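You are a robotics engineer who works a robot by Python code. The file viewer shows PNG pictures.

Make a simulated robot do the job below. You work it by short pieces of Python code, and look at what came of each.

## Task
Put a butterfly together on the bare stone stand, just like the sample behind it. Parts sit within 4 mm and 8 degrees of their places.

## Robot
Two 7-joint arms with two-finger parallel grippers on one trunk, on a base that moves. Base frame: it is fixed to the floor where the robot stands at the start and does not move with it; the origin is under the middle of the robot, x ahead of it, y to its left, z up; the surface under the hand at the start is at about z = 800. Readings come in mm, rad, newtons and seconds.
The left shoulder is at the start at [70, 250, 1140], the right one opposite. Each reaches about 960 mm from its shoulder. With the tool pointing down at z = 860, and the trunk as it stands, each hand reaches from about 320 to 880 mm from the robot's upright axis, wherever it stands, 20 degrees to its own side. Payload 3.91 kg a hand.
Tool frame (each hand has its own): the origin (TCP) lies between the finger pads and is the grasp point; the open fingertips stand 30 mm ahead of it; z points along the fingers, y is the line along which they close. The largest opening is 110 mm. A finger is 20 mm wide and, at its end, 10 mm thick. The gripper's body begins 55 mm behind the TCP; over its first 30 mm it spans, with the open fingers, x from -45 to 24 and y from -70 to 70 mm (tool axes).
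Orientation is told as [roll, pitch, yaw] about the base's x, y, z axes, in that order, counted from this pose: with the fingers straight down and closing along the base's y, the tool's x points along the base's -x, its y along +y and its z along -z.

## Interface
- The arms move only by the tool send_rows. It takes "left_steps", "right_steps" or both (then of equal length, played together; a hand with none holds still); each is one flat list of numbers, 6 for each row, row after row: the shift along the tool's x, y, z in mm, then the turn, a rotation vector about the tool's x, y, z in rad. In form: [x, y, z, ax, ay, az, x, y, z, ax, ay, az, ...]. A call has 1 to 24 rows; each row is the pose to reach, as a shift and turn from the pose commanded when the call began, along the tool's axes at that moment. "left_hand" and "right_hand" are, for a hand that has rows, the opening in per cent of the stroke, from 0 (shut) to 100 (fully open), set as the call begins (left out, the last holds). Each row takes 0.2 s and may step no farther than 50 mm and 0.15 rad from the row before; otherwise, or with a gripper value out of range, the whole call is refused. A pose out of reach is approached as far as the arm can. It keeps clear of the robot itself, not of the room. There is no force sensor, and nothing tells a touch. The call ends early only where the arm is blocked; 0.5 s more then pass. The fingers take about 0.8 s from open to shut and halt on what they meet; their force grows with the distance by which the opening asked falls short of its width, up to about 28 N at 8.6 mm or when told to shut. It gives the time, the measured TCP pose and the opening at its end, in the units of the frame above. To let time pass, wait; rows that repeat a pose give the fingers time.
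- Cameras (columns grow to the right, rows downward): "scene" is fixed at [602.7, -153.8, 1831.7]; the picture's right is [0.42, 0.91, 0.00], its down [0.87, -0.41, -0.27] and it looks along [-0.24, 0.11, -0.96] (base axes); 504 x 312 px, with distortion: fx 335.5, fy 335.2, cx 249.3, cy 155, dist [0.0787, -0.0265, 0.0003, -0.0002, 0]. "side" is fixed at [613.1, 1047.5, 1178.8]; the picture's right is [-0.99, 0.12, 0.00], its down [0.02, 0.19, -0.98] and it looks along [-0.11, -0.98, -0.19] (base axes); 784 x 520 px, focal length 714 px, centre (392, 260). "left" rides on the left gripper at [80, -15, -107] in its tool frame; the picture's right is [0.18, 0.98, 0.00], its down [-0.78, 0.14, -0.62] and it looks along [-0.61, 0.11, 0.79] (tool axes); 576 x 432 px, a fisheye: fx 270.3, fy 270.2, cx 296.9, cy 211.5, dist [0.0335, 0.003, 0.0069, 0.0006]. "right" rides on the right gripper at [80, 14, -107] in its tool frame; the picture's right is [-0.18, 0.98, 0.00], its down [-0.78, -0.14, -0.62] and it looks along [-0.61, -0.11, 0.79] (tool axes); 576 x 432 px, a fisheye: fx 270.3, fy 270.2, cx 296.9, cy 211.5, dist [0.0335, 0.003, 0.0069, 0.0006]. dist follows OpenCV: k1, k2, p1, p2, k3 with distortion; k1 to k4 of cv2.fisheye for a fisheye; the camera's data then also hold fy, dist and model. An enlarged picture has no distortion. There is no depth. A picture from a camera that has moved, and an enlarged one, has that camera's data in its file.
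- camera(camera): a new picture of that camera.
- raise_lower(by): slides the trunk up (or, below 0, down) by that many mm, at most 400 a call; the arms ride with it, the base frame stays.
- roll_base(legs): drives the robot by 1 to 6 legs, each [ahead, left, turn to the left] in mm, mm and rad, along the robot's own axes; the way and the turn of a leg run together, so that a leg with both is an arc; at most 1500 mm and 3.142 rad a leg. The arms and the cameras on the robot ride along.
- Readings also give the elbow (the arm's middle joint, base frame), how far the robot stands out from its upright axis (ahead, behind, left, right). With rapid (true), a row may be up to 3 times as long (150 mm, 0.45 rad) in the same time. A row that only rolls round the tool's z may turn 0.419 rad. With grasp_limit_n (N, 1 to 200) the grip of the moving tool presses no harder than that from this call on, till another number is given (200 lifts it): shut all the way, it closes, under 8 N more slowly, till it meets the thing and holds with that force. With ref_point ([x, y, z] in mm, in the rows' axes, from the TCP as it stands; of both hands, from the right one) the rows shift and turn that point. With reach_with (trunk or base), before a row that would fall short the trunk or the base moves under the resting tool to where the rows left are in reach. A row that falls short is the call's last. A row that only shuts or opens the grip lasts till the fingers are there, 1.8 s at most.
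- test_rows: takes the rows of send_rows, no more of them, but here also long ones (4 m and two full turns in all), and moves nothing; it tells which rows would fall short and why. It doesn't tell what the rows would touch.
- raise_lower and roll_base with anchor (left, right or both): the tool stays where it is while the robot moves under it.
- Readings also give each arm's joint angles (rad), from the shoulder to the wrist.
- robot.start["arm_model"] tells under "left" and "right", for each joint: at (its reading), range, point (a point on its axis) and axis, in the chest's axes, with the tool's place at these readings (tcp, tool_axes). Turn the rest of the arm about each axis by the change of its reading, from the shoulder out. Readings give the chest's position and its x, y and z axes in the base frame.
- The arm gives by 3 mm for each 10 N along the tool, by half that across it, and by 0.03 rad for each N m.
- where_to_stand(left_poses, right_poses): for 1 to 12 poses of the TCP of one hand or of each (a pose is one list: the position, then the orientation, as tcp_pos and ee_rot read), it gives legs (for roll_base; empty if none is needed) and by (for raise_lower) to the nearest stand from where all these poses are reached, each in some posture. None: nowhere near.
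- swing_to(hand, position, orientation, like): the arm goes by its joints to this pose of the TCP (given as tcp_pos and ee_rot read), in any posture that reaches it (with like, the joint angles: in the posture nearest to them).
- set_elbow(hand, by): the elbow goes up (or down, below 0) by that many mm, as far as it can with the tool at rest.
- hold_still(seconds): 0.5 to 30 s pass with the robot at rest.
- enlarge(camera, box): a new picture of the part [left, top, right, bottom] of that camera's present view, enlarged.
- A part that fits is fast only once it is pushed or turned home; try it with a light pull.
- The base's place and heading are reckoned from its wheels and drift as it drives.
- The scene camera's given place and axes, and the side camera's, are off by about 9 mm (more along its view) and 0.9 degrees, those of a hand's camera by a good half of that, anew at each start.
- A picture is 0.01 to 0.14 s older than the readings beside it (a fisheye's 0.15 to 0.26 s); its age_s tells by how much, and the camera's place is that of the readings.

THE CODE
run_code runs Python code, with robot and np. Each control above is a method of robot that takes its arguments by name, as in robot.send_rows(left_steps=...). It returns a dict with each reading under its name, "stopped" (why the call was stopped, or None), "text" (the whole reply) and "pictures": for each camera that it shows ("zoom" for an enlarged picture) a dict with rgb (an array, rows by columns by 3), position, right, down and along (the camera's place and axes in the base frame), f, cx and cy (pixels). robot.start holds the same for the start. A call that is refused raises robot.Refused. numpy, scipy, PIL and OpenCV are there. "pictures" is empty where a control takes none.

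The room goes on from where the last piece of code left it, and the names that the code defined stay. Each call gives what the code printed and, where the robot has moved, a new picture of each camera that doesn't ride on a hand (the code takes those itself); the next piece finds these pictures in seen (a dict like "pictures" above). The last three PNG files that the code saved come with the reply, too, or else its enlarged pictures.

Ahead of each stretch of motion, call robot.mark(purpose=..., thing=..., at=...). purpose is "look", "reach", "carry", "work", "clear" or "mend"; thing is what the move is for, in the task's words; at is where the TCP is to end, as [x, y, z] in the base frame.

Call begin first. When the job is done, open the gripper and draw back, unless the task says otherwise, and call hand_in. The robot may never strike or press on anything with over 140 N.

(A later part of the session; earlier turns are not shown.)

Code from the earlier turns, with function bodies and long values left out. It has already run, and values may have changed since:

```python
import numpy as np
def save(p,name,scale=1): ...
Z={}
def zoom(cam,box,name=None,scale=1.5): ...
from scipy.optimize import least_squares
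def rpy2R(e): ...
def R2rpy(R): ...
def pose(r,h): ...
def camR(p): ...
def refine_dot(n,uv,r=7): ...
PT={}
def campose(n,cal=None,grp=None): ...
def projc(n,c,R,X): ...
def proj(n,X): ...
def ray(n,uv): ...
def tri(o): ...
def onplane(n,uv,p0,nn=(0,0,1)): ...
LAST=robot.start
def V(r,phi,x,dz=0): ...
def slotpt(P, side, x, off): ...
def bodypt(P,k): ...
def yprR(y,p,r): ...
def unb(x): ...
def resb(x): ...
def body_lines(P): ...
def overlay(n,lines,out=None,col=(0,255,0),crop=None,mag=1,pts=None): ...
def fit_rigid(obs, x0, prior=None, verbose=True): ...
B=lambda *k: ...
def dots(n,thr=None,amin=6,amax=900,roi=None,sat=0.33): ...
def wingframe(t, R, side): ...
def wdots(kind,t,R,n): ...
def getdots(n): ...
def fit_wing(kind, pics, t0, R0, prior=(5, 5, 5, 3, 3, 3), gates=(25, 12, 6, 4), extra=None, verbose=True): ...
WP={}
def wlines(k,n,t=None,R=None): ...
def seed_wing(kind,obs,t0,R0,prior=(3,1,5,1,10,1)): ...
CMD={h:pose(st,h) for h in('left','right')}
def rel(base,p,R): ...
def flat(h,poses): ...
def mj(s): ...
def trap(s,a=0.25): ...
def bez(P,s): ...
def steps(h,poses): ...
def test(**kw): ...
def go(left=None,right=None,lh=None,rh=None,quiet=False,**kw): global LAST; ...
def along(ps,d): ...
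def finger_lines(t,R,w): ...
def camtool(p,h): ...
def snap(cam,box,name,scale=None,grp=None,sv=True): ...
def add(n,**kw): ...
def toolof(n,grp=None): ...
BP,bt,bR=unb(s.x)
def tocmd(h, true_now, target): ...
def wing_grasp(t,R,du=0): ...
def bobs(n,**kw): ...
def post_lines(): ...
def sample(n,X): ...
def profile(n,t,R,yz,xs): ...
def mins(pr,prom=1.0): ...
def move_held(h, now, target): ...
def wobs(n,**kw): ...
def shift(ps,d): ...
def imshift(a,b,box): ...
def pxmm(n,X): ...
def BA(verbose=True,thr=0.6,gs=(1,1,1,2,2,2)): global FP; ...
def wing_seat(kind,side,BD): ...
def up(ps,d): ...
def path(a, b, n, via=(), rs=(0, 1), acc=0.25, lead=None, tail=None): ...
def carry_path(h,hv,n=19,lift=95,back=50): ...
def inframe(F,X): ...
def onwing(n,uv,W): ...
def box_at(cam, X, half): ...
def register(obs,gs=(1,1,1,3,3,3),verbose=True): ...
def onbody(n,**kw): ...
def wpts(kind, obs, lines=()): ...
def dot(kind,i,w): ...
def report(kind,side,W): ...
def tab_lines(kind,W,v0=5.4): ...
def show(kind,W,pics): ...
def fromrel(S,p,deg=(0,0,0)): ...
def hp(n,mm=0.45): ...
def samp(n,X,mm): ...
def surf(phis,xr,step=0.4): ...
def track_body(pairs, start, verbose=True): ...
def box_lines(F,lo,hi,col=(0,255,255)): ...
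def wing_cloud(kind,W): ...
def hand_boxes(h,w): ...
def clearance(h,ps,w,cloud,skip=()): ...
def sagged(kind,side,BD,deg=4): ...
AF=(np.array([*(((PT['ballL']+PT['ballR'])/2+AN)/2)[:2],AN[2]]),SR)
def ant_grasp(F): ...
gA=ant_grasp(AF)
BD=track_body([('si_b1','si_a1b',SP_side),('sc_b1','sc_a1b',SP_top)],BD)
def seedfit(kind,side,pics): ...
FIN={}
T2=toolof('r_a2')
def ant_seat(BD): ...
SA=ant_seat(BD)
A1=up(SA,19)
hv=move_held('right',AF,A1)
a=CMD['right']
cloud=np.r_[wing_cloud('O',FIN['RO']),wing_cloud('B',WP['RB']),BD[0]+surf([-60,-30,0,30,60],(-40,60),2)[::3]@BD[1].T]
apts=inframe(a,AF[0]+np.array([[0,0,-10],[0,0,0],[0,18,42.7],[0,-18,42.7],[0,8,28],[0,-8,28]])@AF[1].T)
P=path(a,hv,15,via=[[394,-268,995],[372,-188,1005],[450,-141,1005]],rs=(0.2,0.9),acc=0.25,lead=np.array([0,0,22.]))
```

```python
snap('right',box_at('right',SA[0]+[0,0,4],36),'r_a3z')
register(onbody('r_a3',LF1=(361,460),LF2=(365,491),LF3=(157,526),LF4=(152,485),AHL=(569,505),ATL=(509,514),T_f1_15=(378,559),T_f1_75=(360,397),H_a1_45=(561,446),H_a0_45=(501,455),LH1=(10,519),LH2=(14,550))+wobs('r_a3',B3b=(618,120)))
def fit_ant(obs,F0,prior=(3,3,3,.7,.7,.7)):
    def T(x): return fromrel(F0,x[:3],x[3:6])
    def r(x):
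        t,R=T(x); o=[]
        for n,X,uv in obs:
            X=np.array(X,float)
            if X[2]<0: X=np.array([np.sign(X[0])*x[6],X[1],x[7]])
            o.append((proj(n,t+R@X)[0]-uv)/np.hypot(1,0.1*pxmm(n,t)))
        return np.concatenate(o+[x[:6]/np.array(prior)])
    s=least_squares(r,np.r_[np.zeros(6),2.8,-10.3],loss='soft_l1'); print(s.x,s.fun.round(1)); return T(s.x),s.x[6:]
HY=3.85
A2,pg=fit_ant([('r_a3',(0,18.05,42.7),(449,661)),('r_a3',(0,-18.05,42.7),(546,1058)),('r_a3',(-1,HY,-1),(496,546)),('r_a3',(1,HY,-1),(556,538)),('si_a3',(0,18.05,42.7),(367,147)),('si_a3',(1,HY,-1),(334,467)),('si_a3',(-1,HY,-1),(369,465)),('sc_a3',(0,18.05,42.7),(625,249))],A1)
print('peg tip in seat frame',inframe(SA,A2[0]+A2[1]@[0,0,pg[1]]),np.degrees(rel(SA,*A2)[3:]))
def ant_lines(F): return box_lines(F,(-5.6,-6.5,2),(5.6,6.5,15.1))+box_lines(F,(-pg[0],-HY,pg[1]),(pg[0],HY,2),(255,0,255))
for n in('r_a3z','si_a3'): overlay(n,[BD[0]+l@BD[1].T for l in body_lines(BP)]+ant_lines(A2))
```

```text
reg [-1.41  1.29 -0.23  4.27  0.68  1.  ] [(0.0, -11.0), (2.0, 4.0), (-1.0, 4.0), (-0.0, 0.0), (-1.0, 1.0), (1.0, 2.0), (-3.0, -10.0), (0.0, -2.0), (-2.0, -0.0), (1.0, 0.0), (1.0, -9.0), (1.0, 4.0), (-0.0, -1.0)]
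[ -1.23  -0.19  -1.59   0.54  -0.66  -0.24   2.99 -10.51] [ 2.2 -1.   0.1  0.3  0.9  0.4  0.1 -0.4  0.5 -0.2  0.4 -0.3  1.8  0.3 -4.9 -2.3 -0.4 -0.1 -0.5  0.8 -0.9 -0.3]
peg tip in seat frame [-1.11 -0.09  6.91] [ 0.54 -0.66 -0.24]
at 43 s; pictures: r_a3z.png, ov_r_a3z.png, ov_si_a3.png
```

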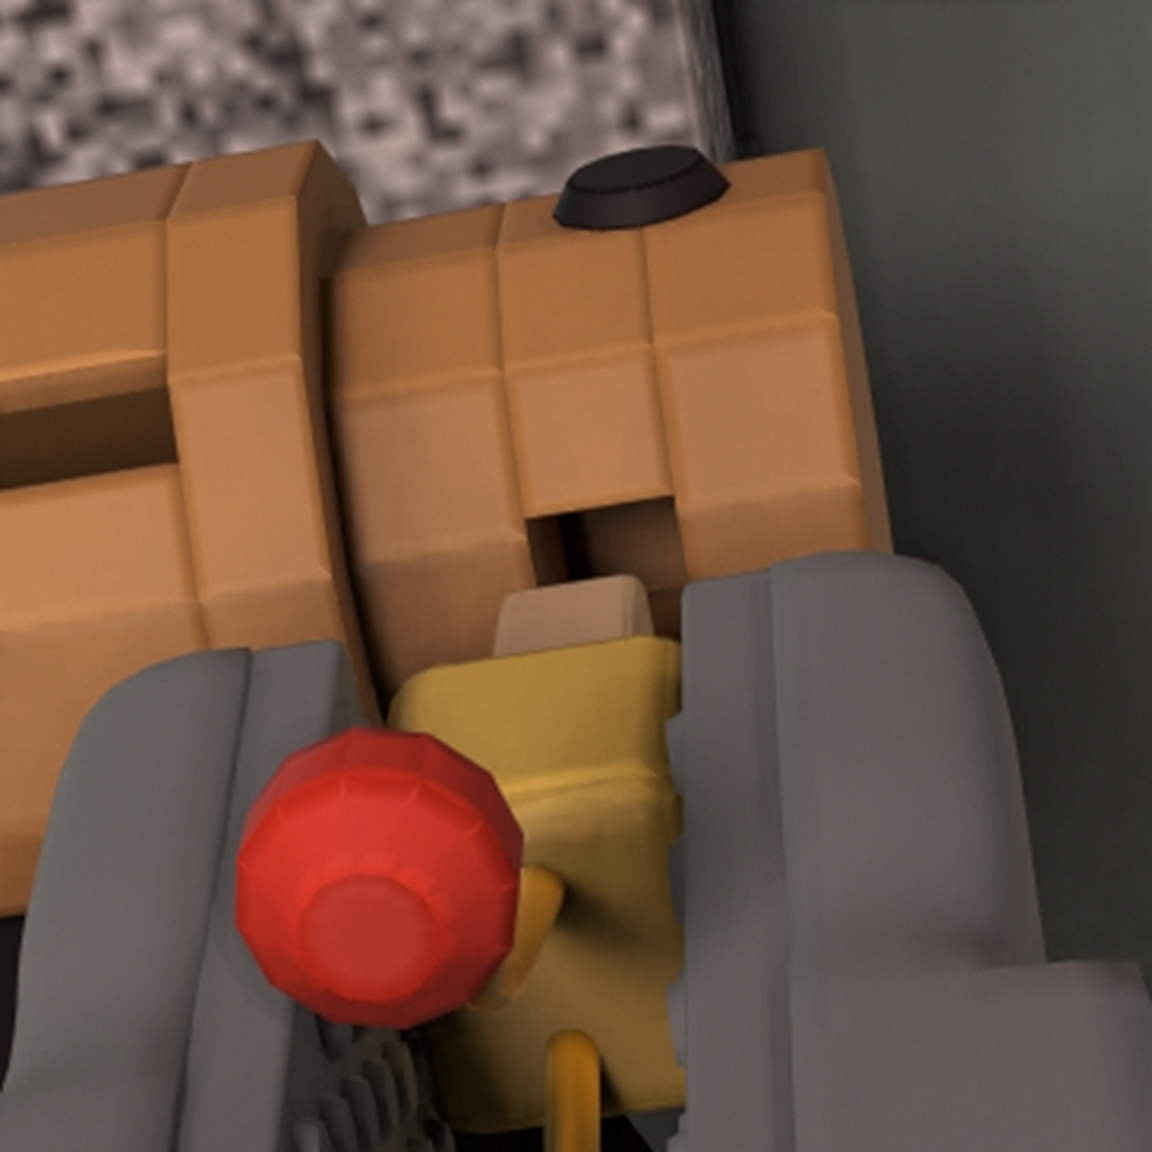

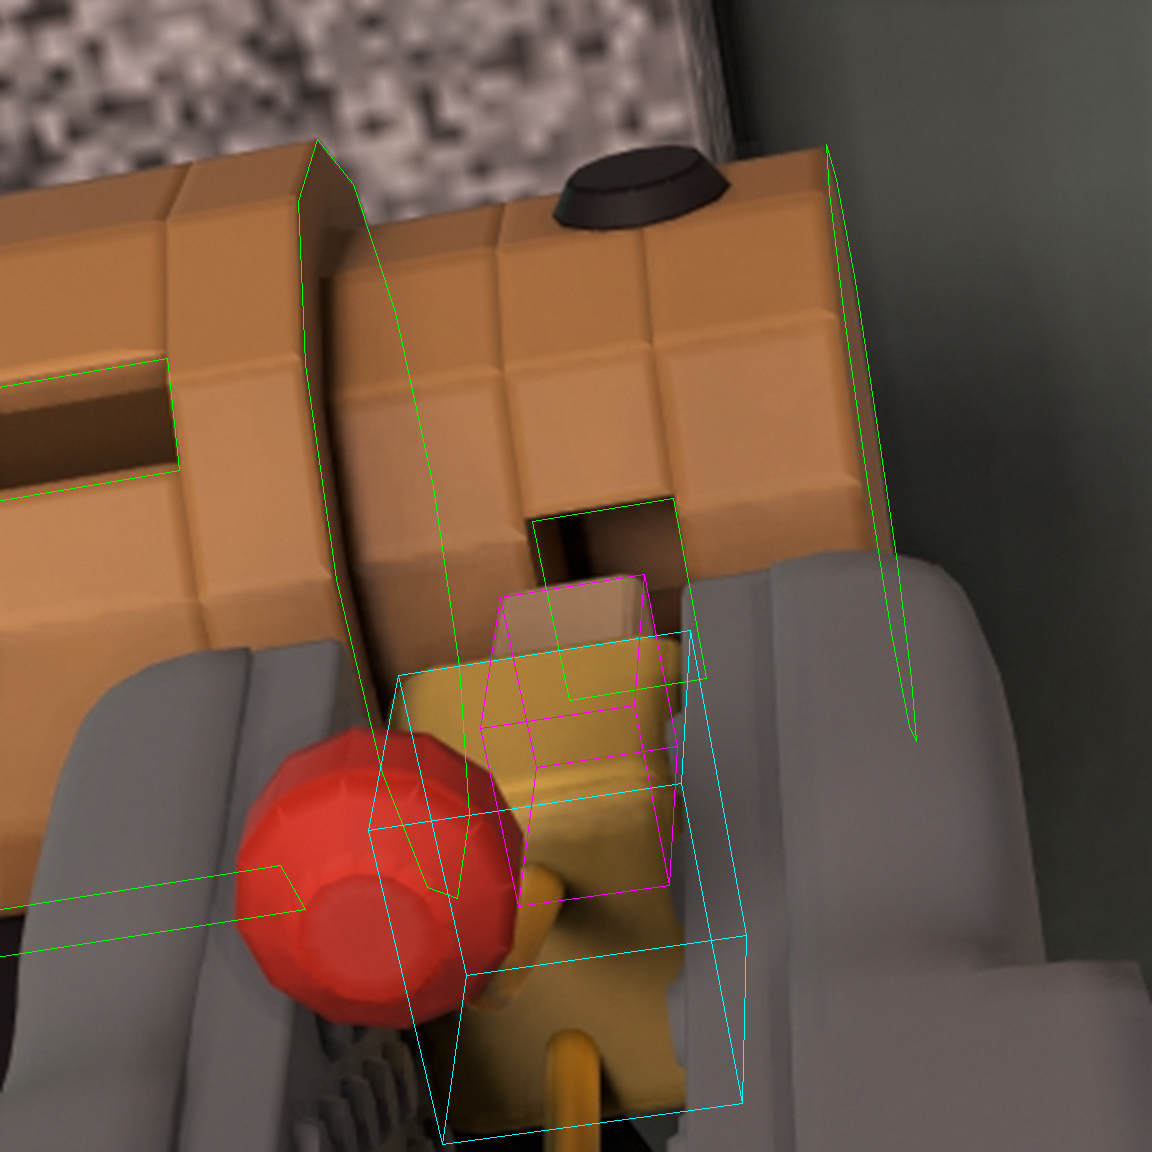

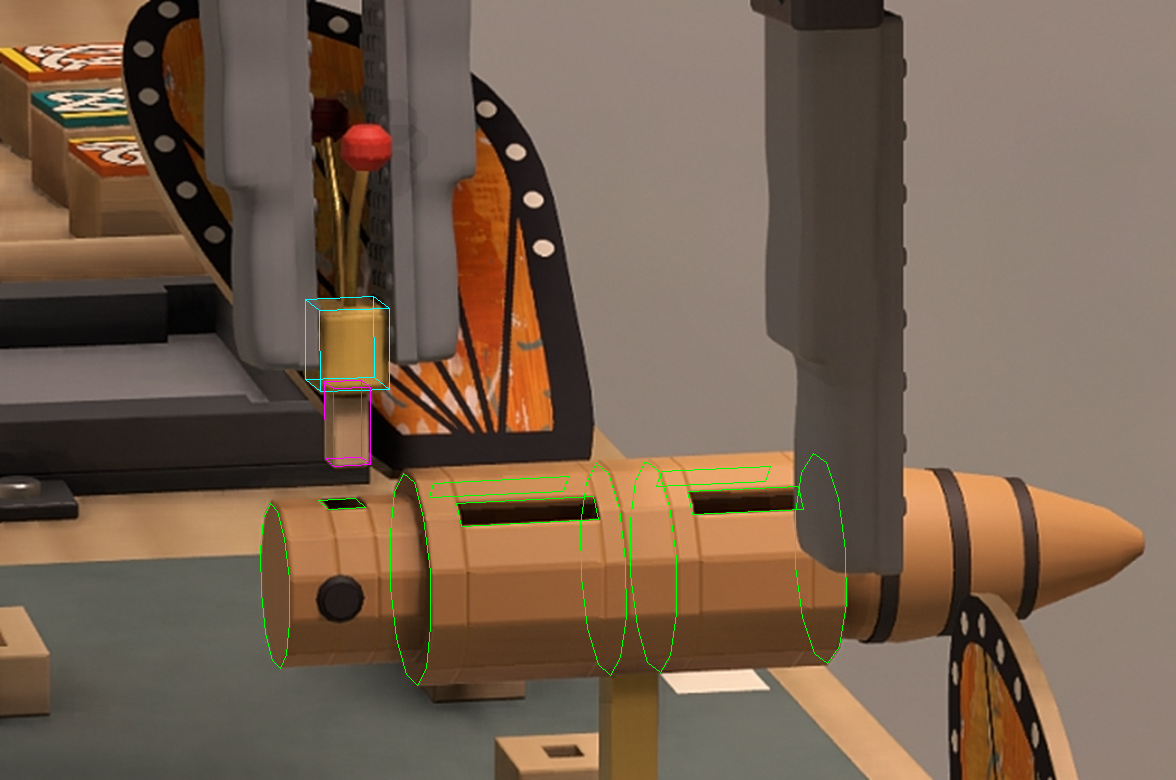

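```python
now=fromrel(SA,[-0.85-0.1,-0.15,17.41],[0.3,-0.5,-0.2])
A3=up(SA,11.2)
r=go(right=path(CMD['right'],move_held('right',now,A3),3))
snap('right',box_at('right',SA[0]+[0,0,4],36),'r_a4z'); snap('side',[375,268,425,301],'si_a4')
overlay('si_a4',[BD[0]+l@BD[1].T for l in body_lines(BP)]+ant_lines(A3))
```

```text
right pos [ 464.1 -138.7  943.2] rpy [ -0.86   7.56 -86.57] err(tool) [ 0.95 -2.03 -0.04] [-0.27  0.05  0.19] w 11.0 q [ 1.39  0.78 -1.38  2.14 -1.6   1.57 -0.28]
at 44 s; pictures: scene, side, r_a4z.png, si_a4.png, ov_si_a4.png
```

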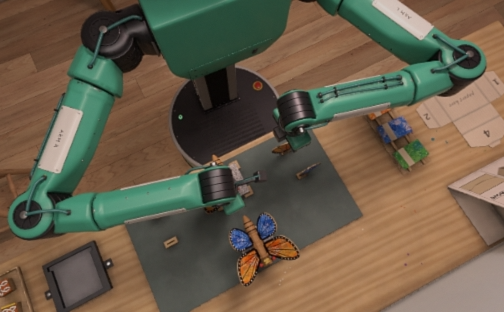

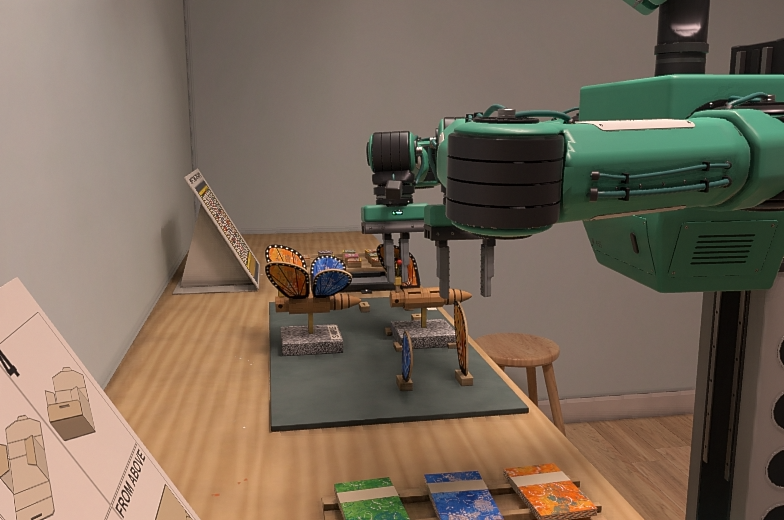

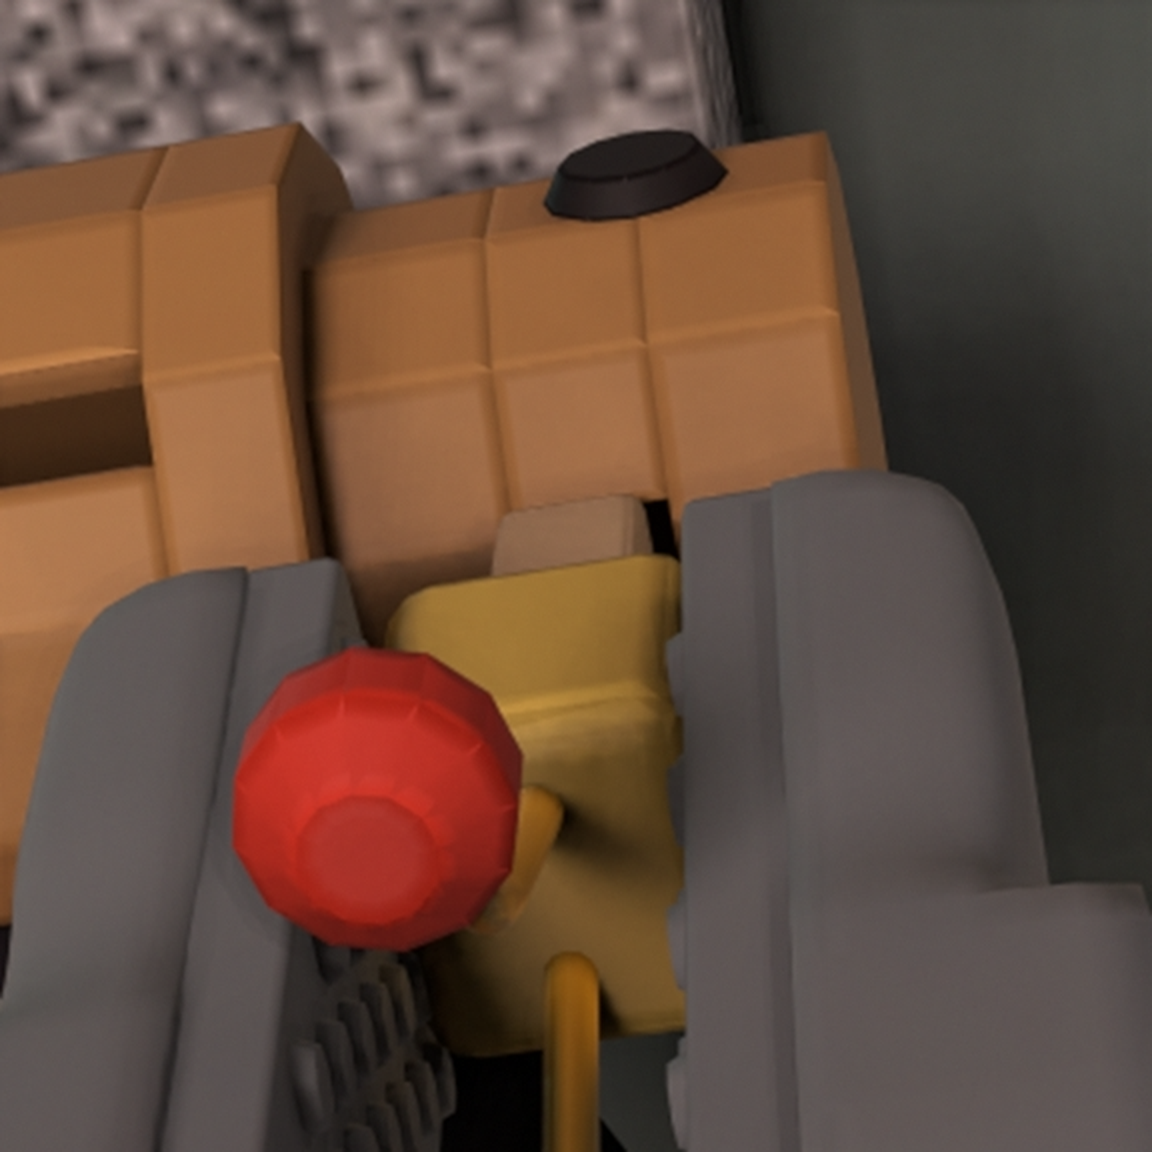

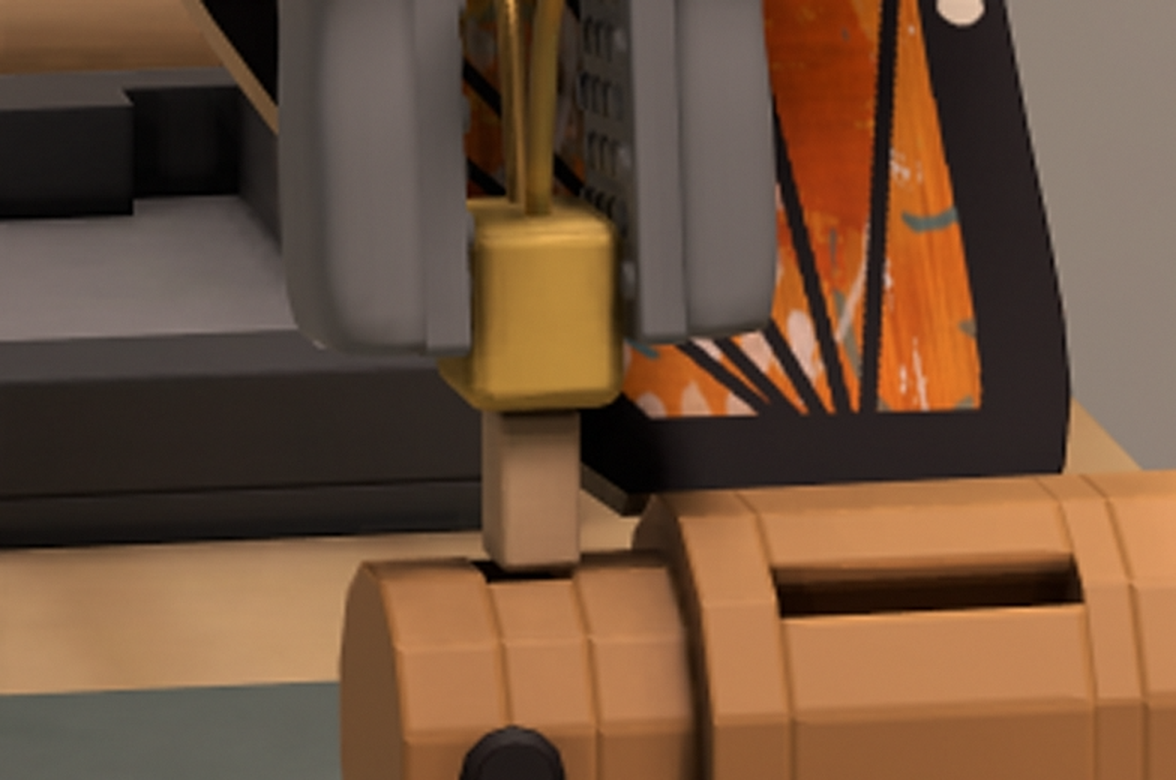

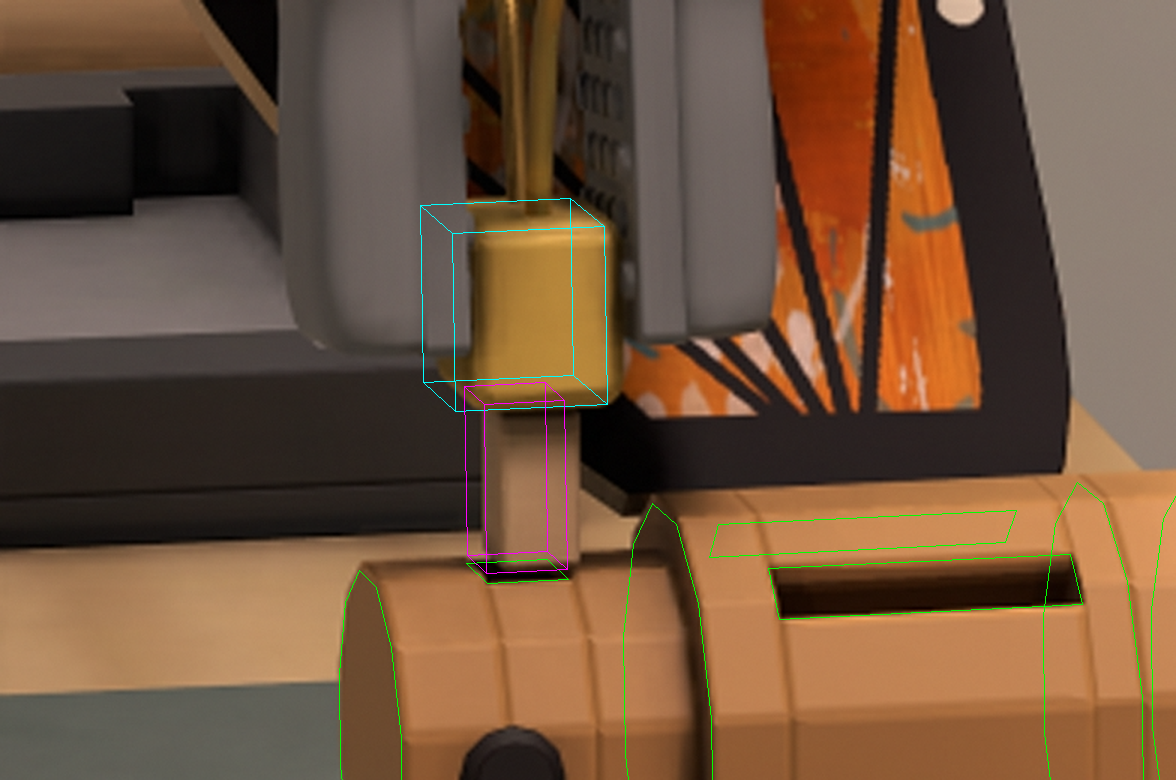

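```python
def reg_head(n,**kw): register(onbody(n,**kw),gs=(1.5,1.5,1.5,2,2,2))
register(onbody('r_a3z',AHL=(675,495),ATL=(527,519),H_a1_45=(651,346),H_a0_45=(502,372),H_xh_45=(836,315),T_xt1_75=(297,196),T_xt1_45=(300,358),T_xt1_15=(331,579),T_f1_75=(167,218),LF2=(179,464))+onbody('r_a3',LF3=(157,523),LH2=(14,547))+wobs('r_a3',B3b=(618,120)))
A2,pg=fit_ant([('r_a3',(0,18.05,42.7),(449,661)),('r_a3',(0,-18.05,42.7),(546,1058)),('r_a3z',(-1,HY,-1),(502,596)),('r_a3z',(1,HY,-1),(640,574)),('si_a3',(0,18.05,42.7),(367,147)),('si_a3',(1,HY,-1),(334,467)),('si_a3',(-1,HY,-1),(369,465))],A1)
print('peg tip before',inframe(SA,A2[0]+A2[1]@[0,0,pg[1]]))
c3,R3=campose('r_a3z'); AinC=(R3.T@(A2[0]-c3),R3.T@A2[1])
snap('right',[215,100,385,240],'r_a4',sv=False)
reg_head('r_a4z',AHL=(667,499),H_a1_45=(644,344),H_a0_45=(489,369),H_xh_45=(836,312),T_xt1_75=(277,183),T_xt1_45=(279,356),T_f1_75=(141,208),LF2=(154,465),H_xh_75=(825,181))
def held(n,inC):
    c,R=campose(n); return c+R@inC[0],R@inC[1]
A4=held('r_a4z',AinC); tip=A4[0]+A4[1]@[0,0,pg[1]]
print('peg tip now',inframe(SA,tip),np.degrees(rel(SA,*A4)[3:]))
print(proj('si_a4',A4[0]+np.array([[pg[0],HY,pg[1]],[-pg[0],HY,pg[1]]])@A4[1].T))
F=tri({'si_a4':(541,571),'r_a4z':(571,504)}); print('near bottom edge middle',inframe(SA,F))
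F=tri({'si_a3':(351.5,466),'r_a3z':(571,585)}); print('before',inframe(SA,F))
F=tri({'si_a4':(531,580),'r_a4z':(589.5,510)}); print('hole near edge middle',inframe(SA,F))
```

```text
reg [-0.98  1.43  0.72  3.5   2.2   8.13] [(-7.0, -0.0), (1.0, -2.0), (-3.0, 1.0), (6.0, -2.0), (3.0, 1.0), (0.0, 1.0), (3.0, 1.0), (2.0, -6.0), (-4.0, 1.0), (-2.0, -1.0), (-1.0, 3.0), (1.0, 1.0), (-0.0, -1.0)]
[ -1.06  -0.44  -1.41   0.58  -0.63   0.48   2.87 -10.76] [ 0.4  0.  -0.2 -1.1  0.1  0.3  0.1  0.3  0.3 -1.5  0.2 -0.1  0.3  0.5 -0.4 -0.1 -0.5  0.8 -0.9  0.7]
peg tip before [-0.94 -0.33  6.83]
reg [-0.67  1.91 -0.77  0.23  0.81  2.31] [(-5.0, -3.0), (-3.0, -2.0), (7.0, -2.0), (3.0, -2.0), (-1.0, 4.0), (4.0, 3.0), (-3.0, 3.0), (-0.0, 2.0), (-1.0, -2.0)]
peg tip now [-0.69  0.72  0.48] [ 0.04 -0.54  0.12]
[[500.26 578.02]
 [577.72 574.92]]
near bottom edge middle [-0.71  4.78  0.92]
before [-0.94  3.57  6.91]
hole near edge middle [-0.1   4.09  0.16]
at 44 s; pictures: 152_zoom.png
```

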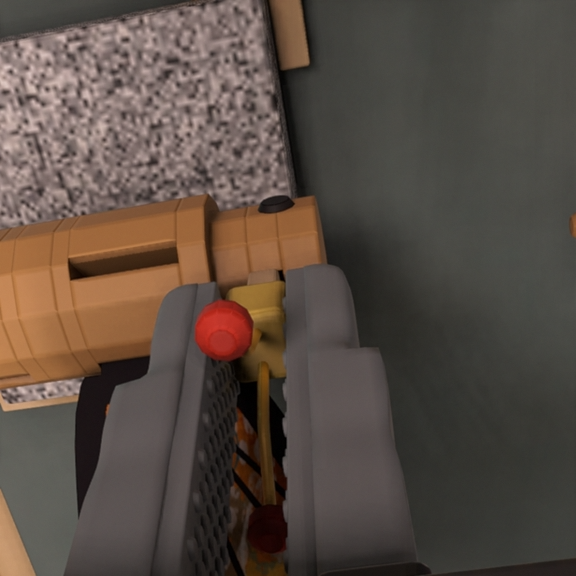

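```python
print(LAST['chest position'])
r=go(right=[shift(CMD['right'],SA[1]@[0.65,-0.95,0])]); print(r['chest position'])
snap('right',box_at('right',SA[0]+[0,0,4],36),'r_a5z'); snap('side',[375,268,425,301],'si_a5')
print('peg px',imshift('si_a4','si_a5',(440,200,640,540)))
```

```text
[4.0, -1.0, 1143.0]
right pos [ 466.3 -138.5  944.2] rpy [ -0.86   7.56 -86.57] err(tool) [ 2.08 -0.5  -0.98] [-0.27  0.05  0.19] w 11.0 q [ 1.39  0.78 -1.38  2.14 -1.6   1.57 -0.29]
[4.0, -1.0, 1143.0]
peg px [-6.55 -2.55]
at 44 s; pictures: scene, side, r_a5z.png, si_a5.png
```

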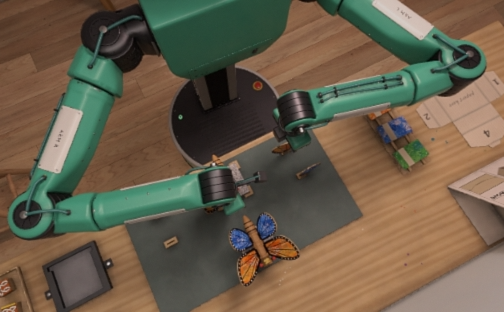

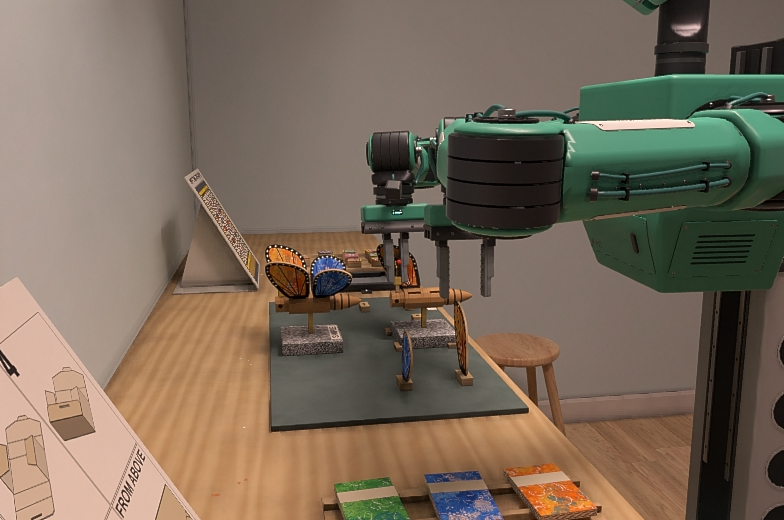

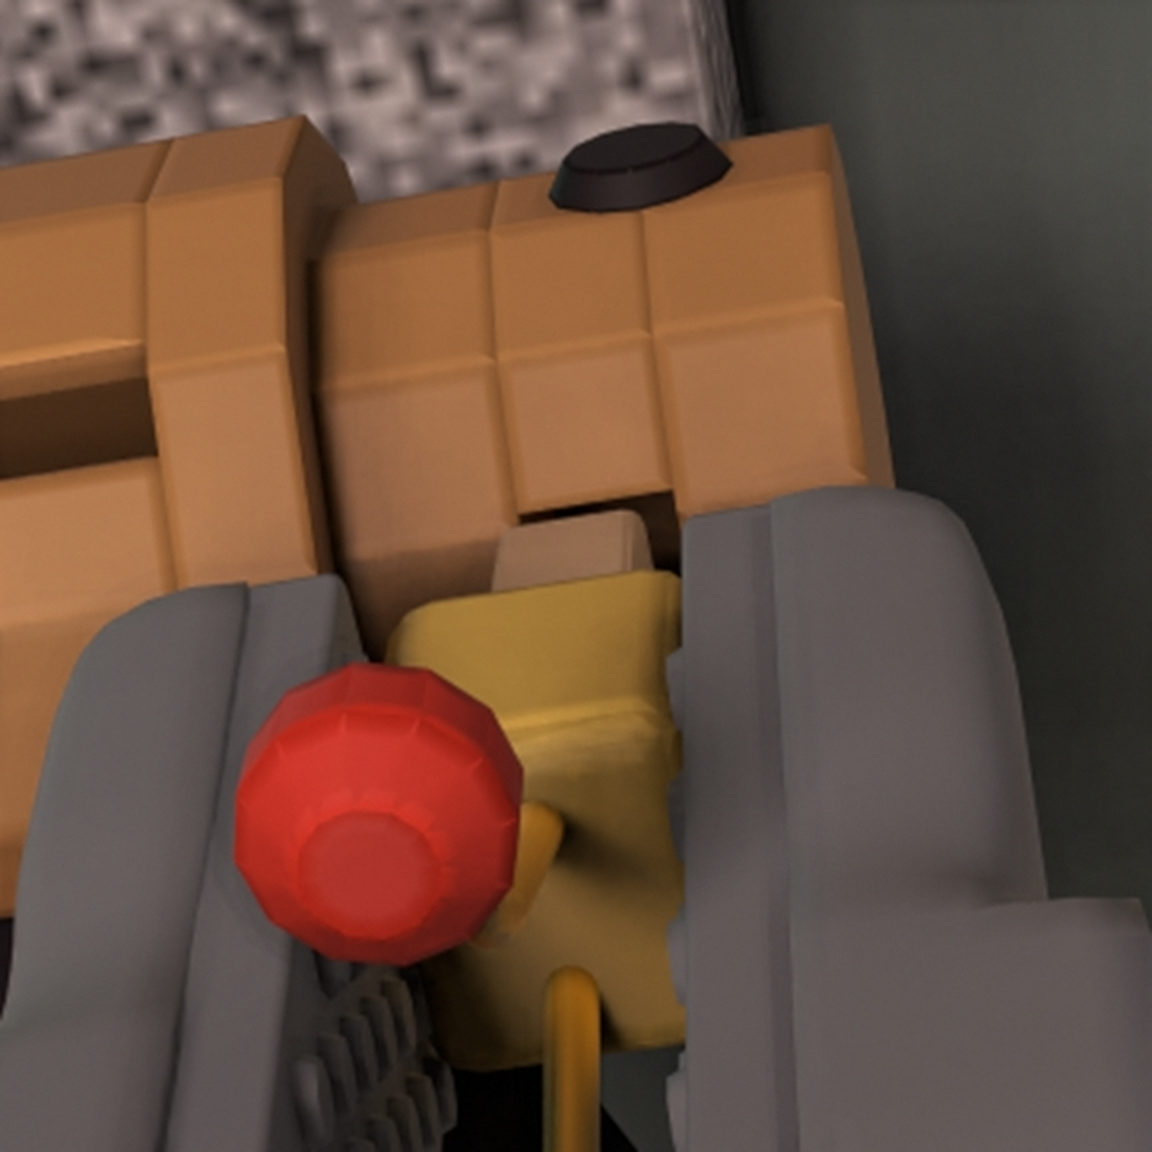

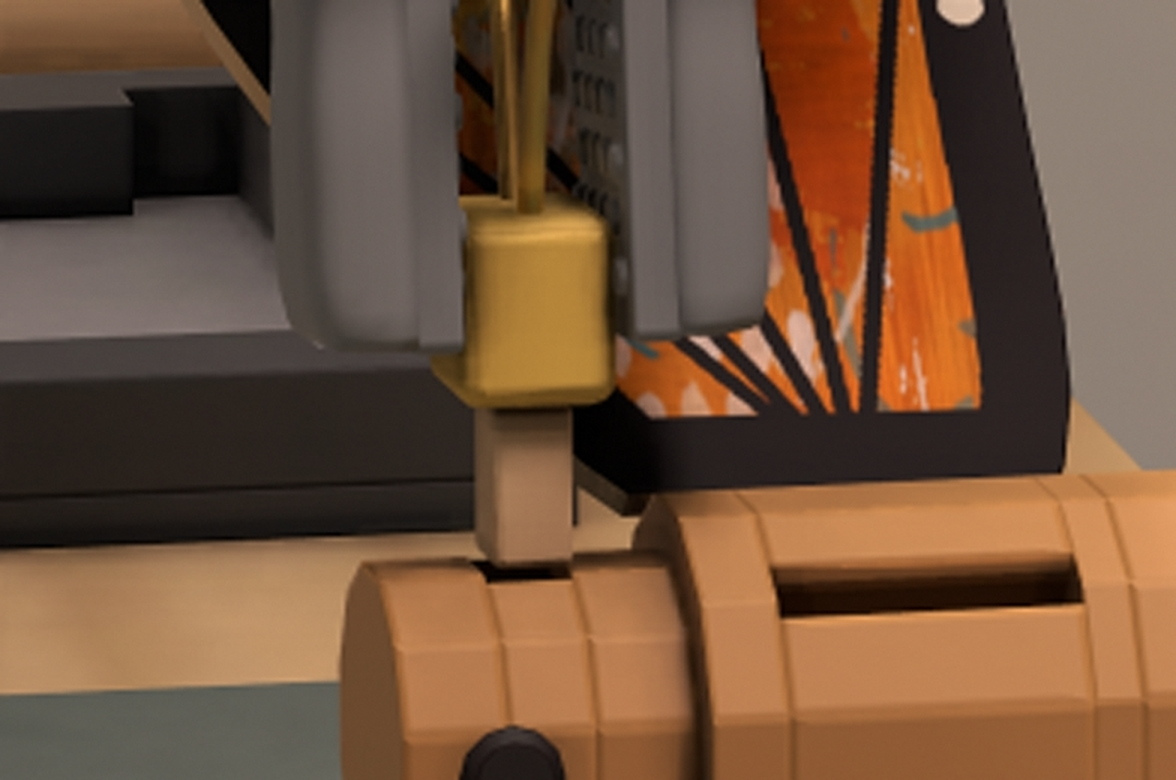

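```python
snap('right',box_at('right',SA[0]+[0,0,4],36),'r_a6z'); snap('side',[375,268,425,301],'si_a6')
print('peg px',imshift('si_a5','si_a6',(440,200,640,540)),'body in hand cam',imshift('r_a5z','r_a6z',(0,100,900,460)),'ball',imshift('r_a5z','r_a6z',(220,640,560,980)))
print(Z['r_a5z'].get('age_s'),Z['r_a6z'].get('age_s'),Z['r_a4z']['cx'],Z['r_a5z']['cx'],Z['r_a6z']['cx'])
```

```text
peg px [0.01 0.  ] body in hand cam [-0.   -0.01] ball [0.01 0.02]
0.198 0.198 318.8 319.3 319.3
at 44 s; pictures: r_a6z.png, si_a6.png
```

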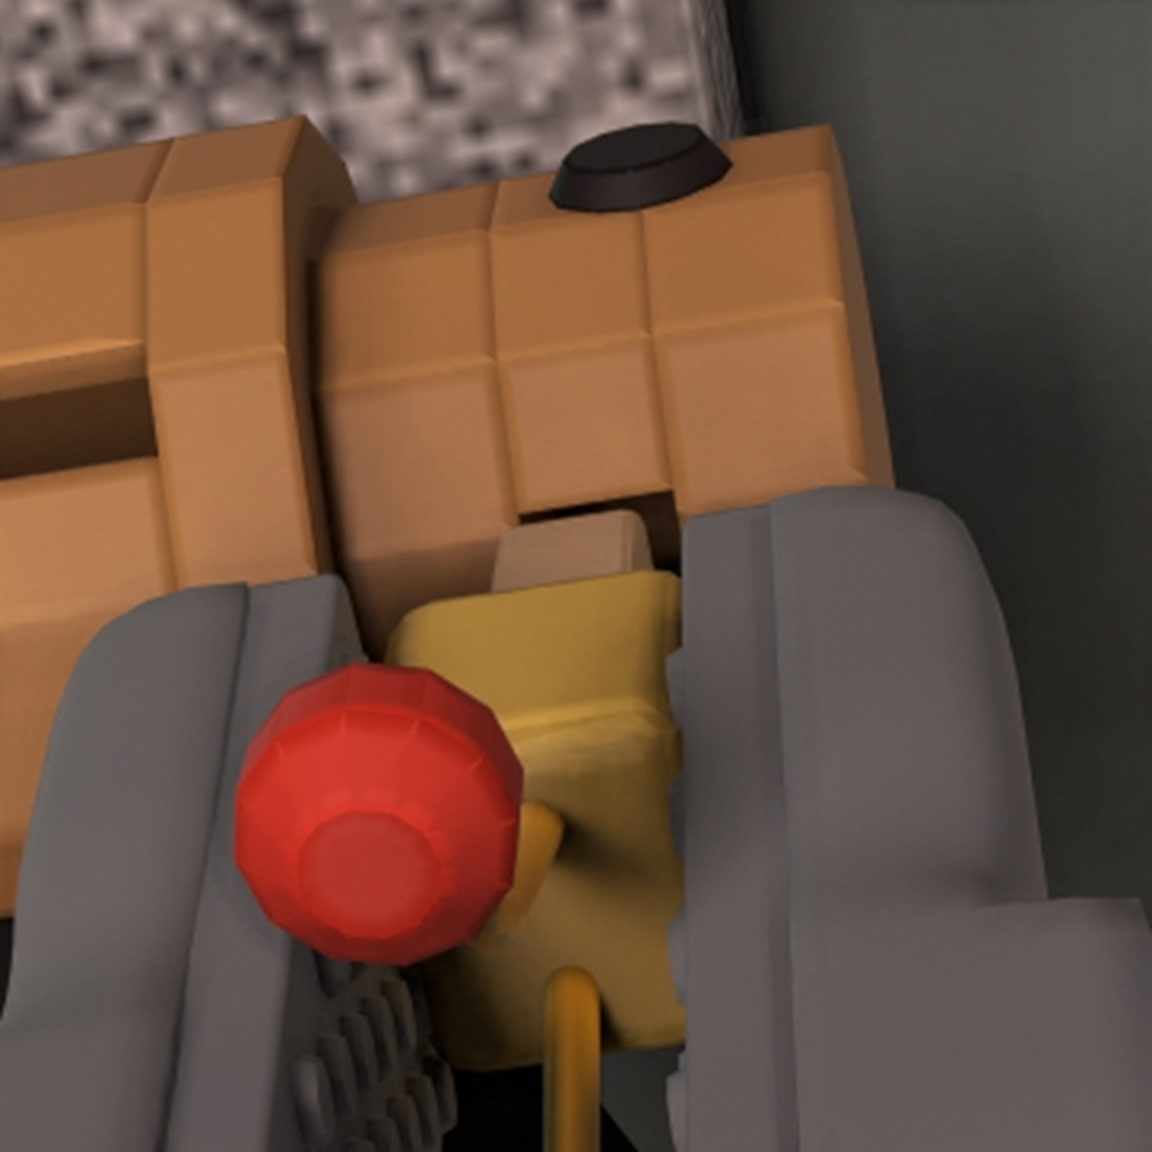

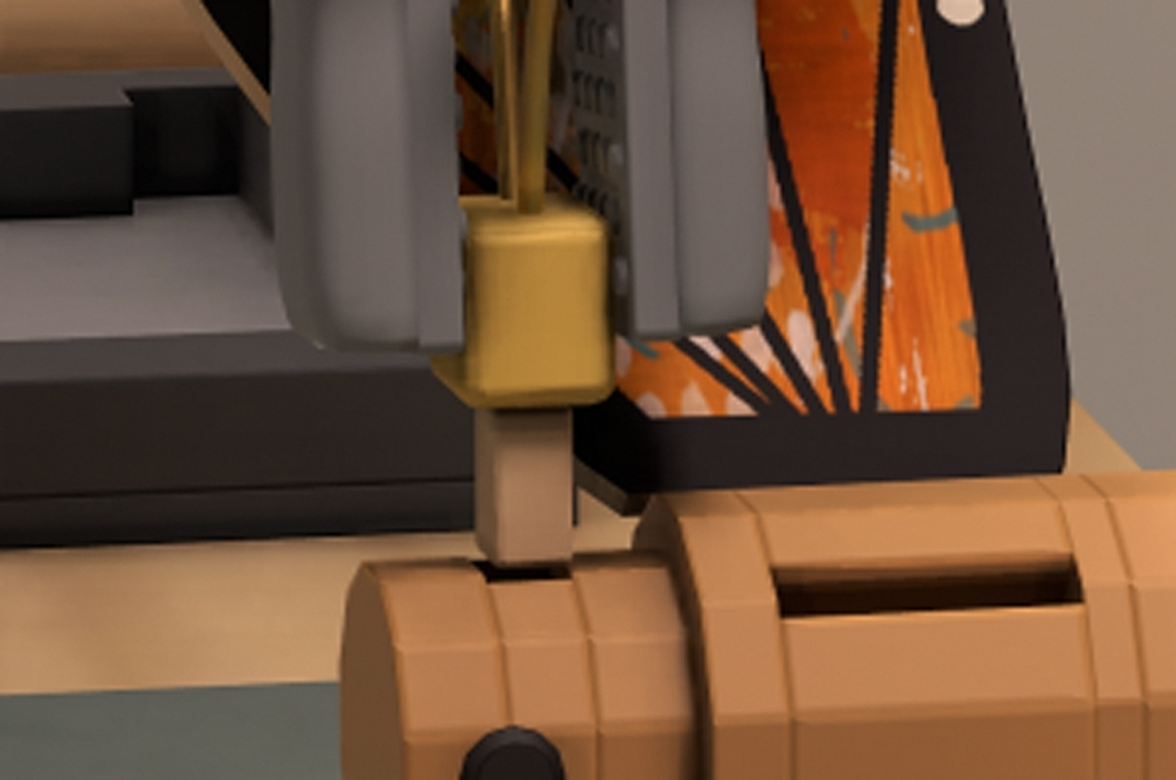

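```python
def settle(s=0.5):
    global LAST
    LAST=robot.hold_still(seconds=s); return LAST
r=settle(); print(r['right_tcp_pos'],r['clock'])
snap('right',box_at('right',SA[0]+[0,0,4],36),'r_a7z'); snap('side',[375,268,425,301],'si_a7')
print('peg px',imshift('si_a5','si_a7',(440,200,640,540)),'body in hand cam',imshift('r_a5z','r_a7z',(0,100,900,460)),'ball',imshift('r_a5z','r_a7z',(220,640,560,980)))
```

```text
[466.3, -138.5, 944.3] 44.8
peg px [-5.75 -2.53] body in hand cam [-24.77  -9.35] ball [ 0.4  -0.14]
at 45 s; pictures: scene, side, r_a7z.png, si_a7.png
```

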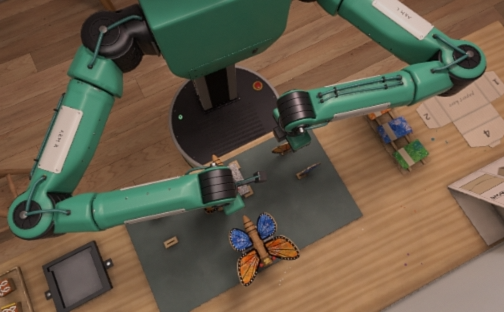

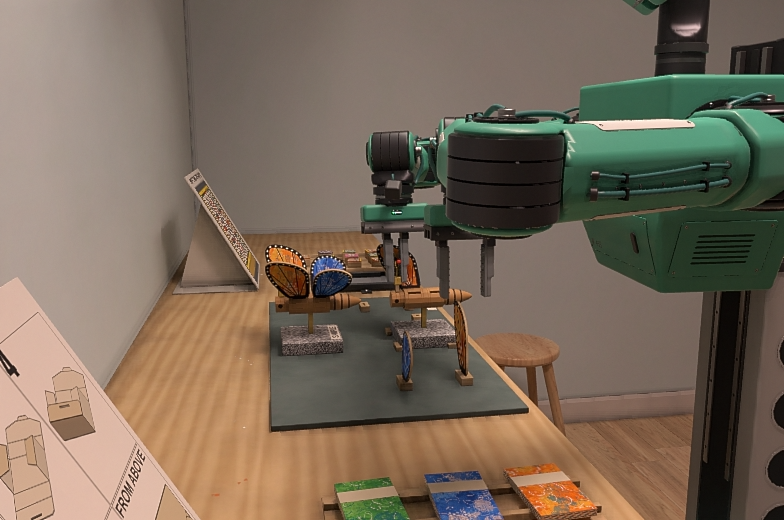

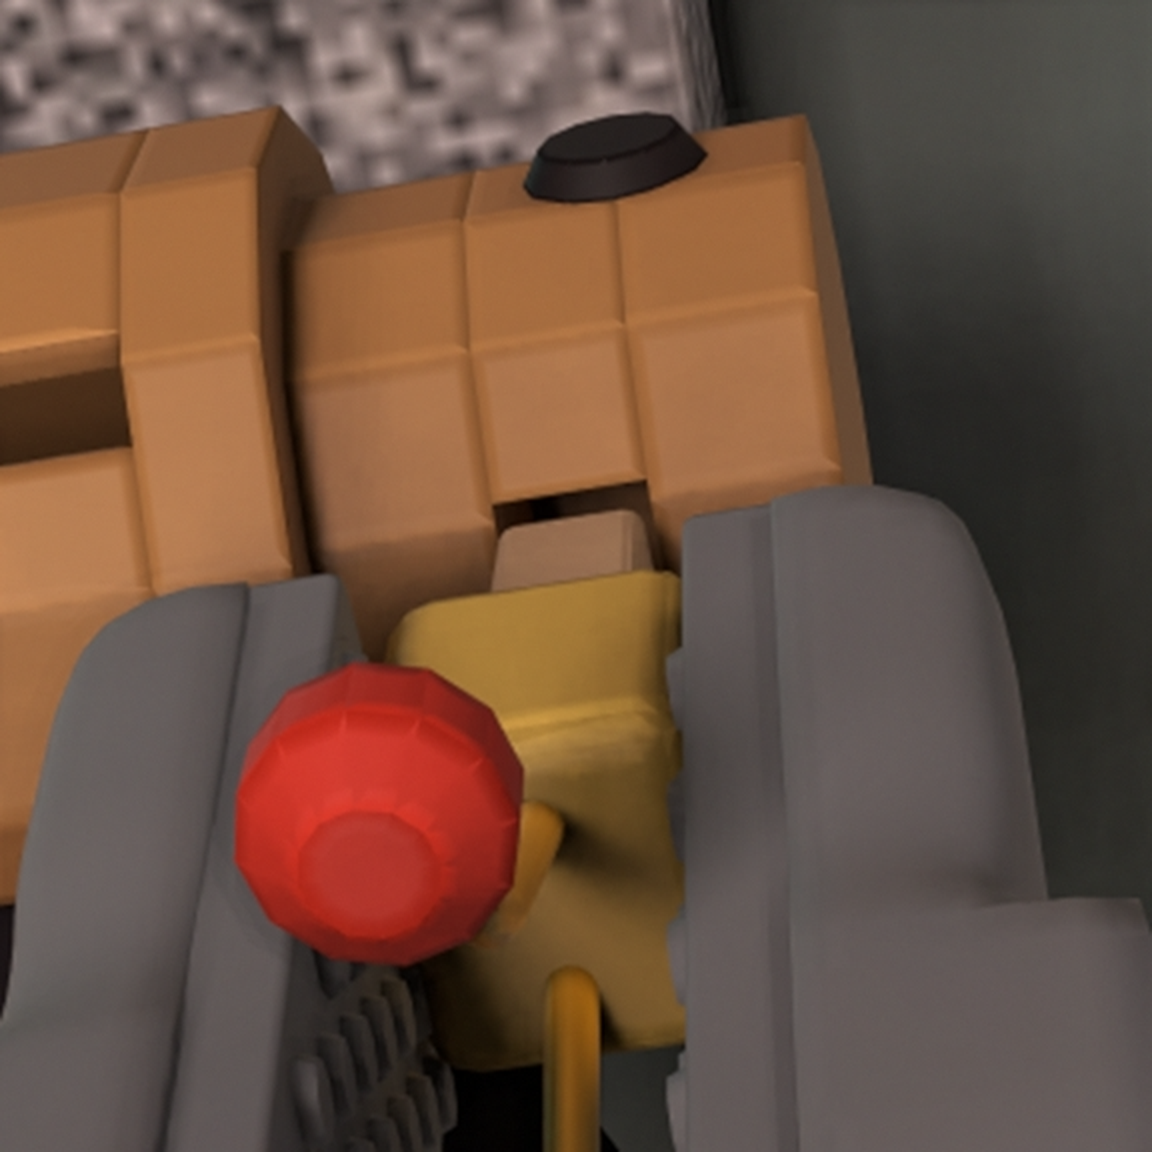

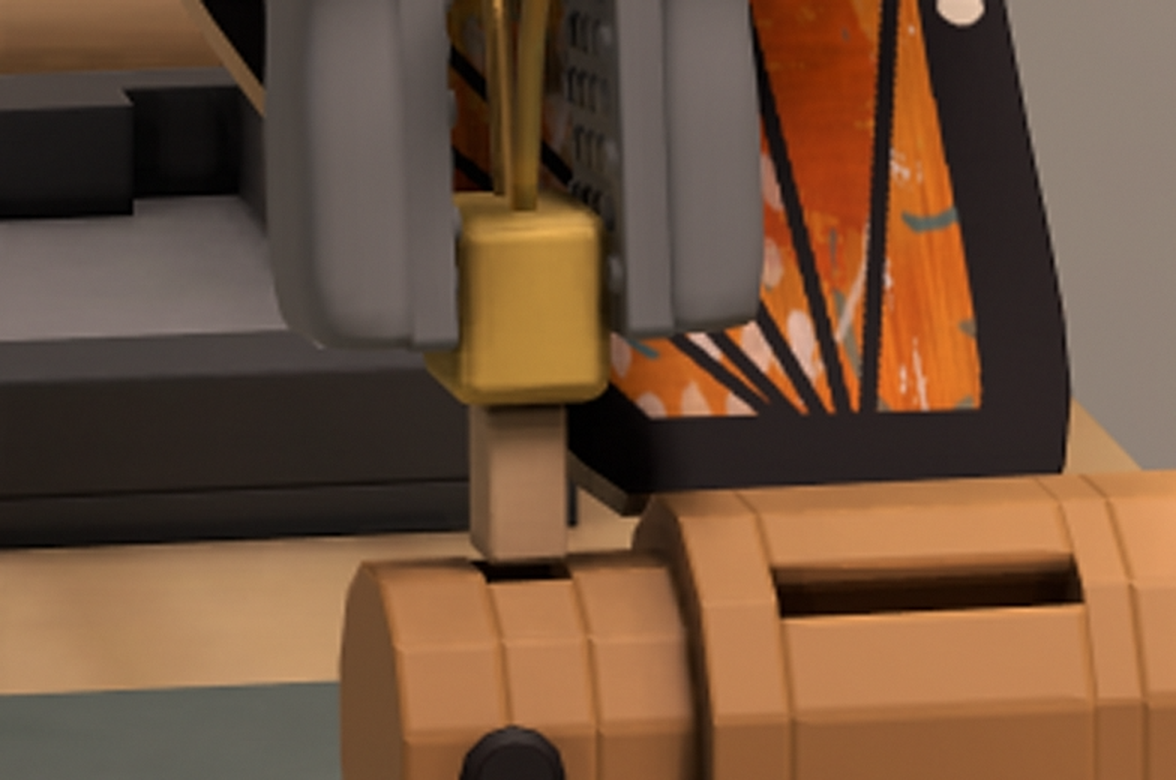

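```python
reg_head('r_a7z',AHL=(648,480),ATL=(494,504),H_a1_45=(624,324),H_a0_45=(469,349),H_xh_45=(816,292),T_xt1_75=(256,165),T_xt1_45=(256,334),T_f1_75=(121,190),LF2=(132,446),H_xh_75=(805,162),T_xt1_15=(290,568))
Fp=inframe(SA,tri({'si_a7':(527.5,560),'r_a7z':(572,518.5)})); Fh=inframe(SA,tri({'si_a7':(531,580),'r_a7z':(571,492)})); print(Fp,Fh)
d=Fp-Fh+[0,0.25,0]; print(d)
corr=np.clip(-d[:2],-0.4,0.4)*0.8
cA=shift(CMD['right'],SA[1]@[corr[0],corr[1],-d[2]-10.7])
robot.mark(purpose='work',thing='push the antenna piece into the head',at=[float(v) for v in cA[0]])
r=go(right=path(CMD['right'],shift(cA,SA[1]@[0,0,6.7]),3))
snap('right',box_at('right',SA[0]+[0,0,4],36),'r_a8z'); snap('side',[375,268,425,301],'si_a8')
print('peg px',imshift('si_a7','si_a8',(440,200,640,400)),'head px',imshift('si_a7','si_a8',(330,600,700,780)))
```

```text
reg [-0.27  0.9  -0.71  0.16  0.88  1.98] [(-6.0, -2.0), (2.0, -2.0), (-3.0, -0.0), (6.0, -1.0), (3.0, -1.0), (-2.0, 3.0), (4.0, 6.0), (-6.0, 2.0), (-2.0, 3.0), (-0.0, -2.0), (3.0, -5.0)]
[0.01 3.52 1.54] [-0.05  4.1   0.16]
[ 0.06 -0.32  1.38]
right pos [ 466.1 -139.3  939.4] rpy [ -0.86   7.56 -86.57] err(tool) [ 0.83 -0.68 -1.71] [-0.27  0.05  0.19] w 11.0 q [ 1.38  0.78 -1.39  2.14 -1.61  1.56 -0.29]
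peg px [-1.42 60.96] head px [-1.28  1.38]
at 46 s; pictures: scene, side, r_a8z.png, si_a8.png
```

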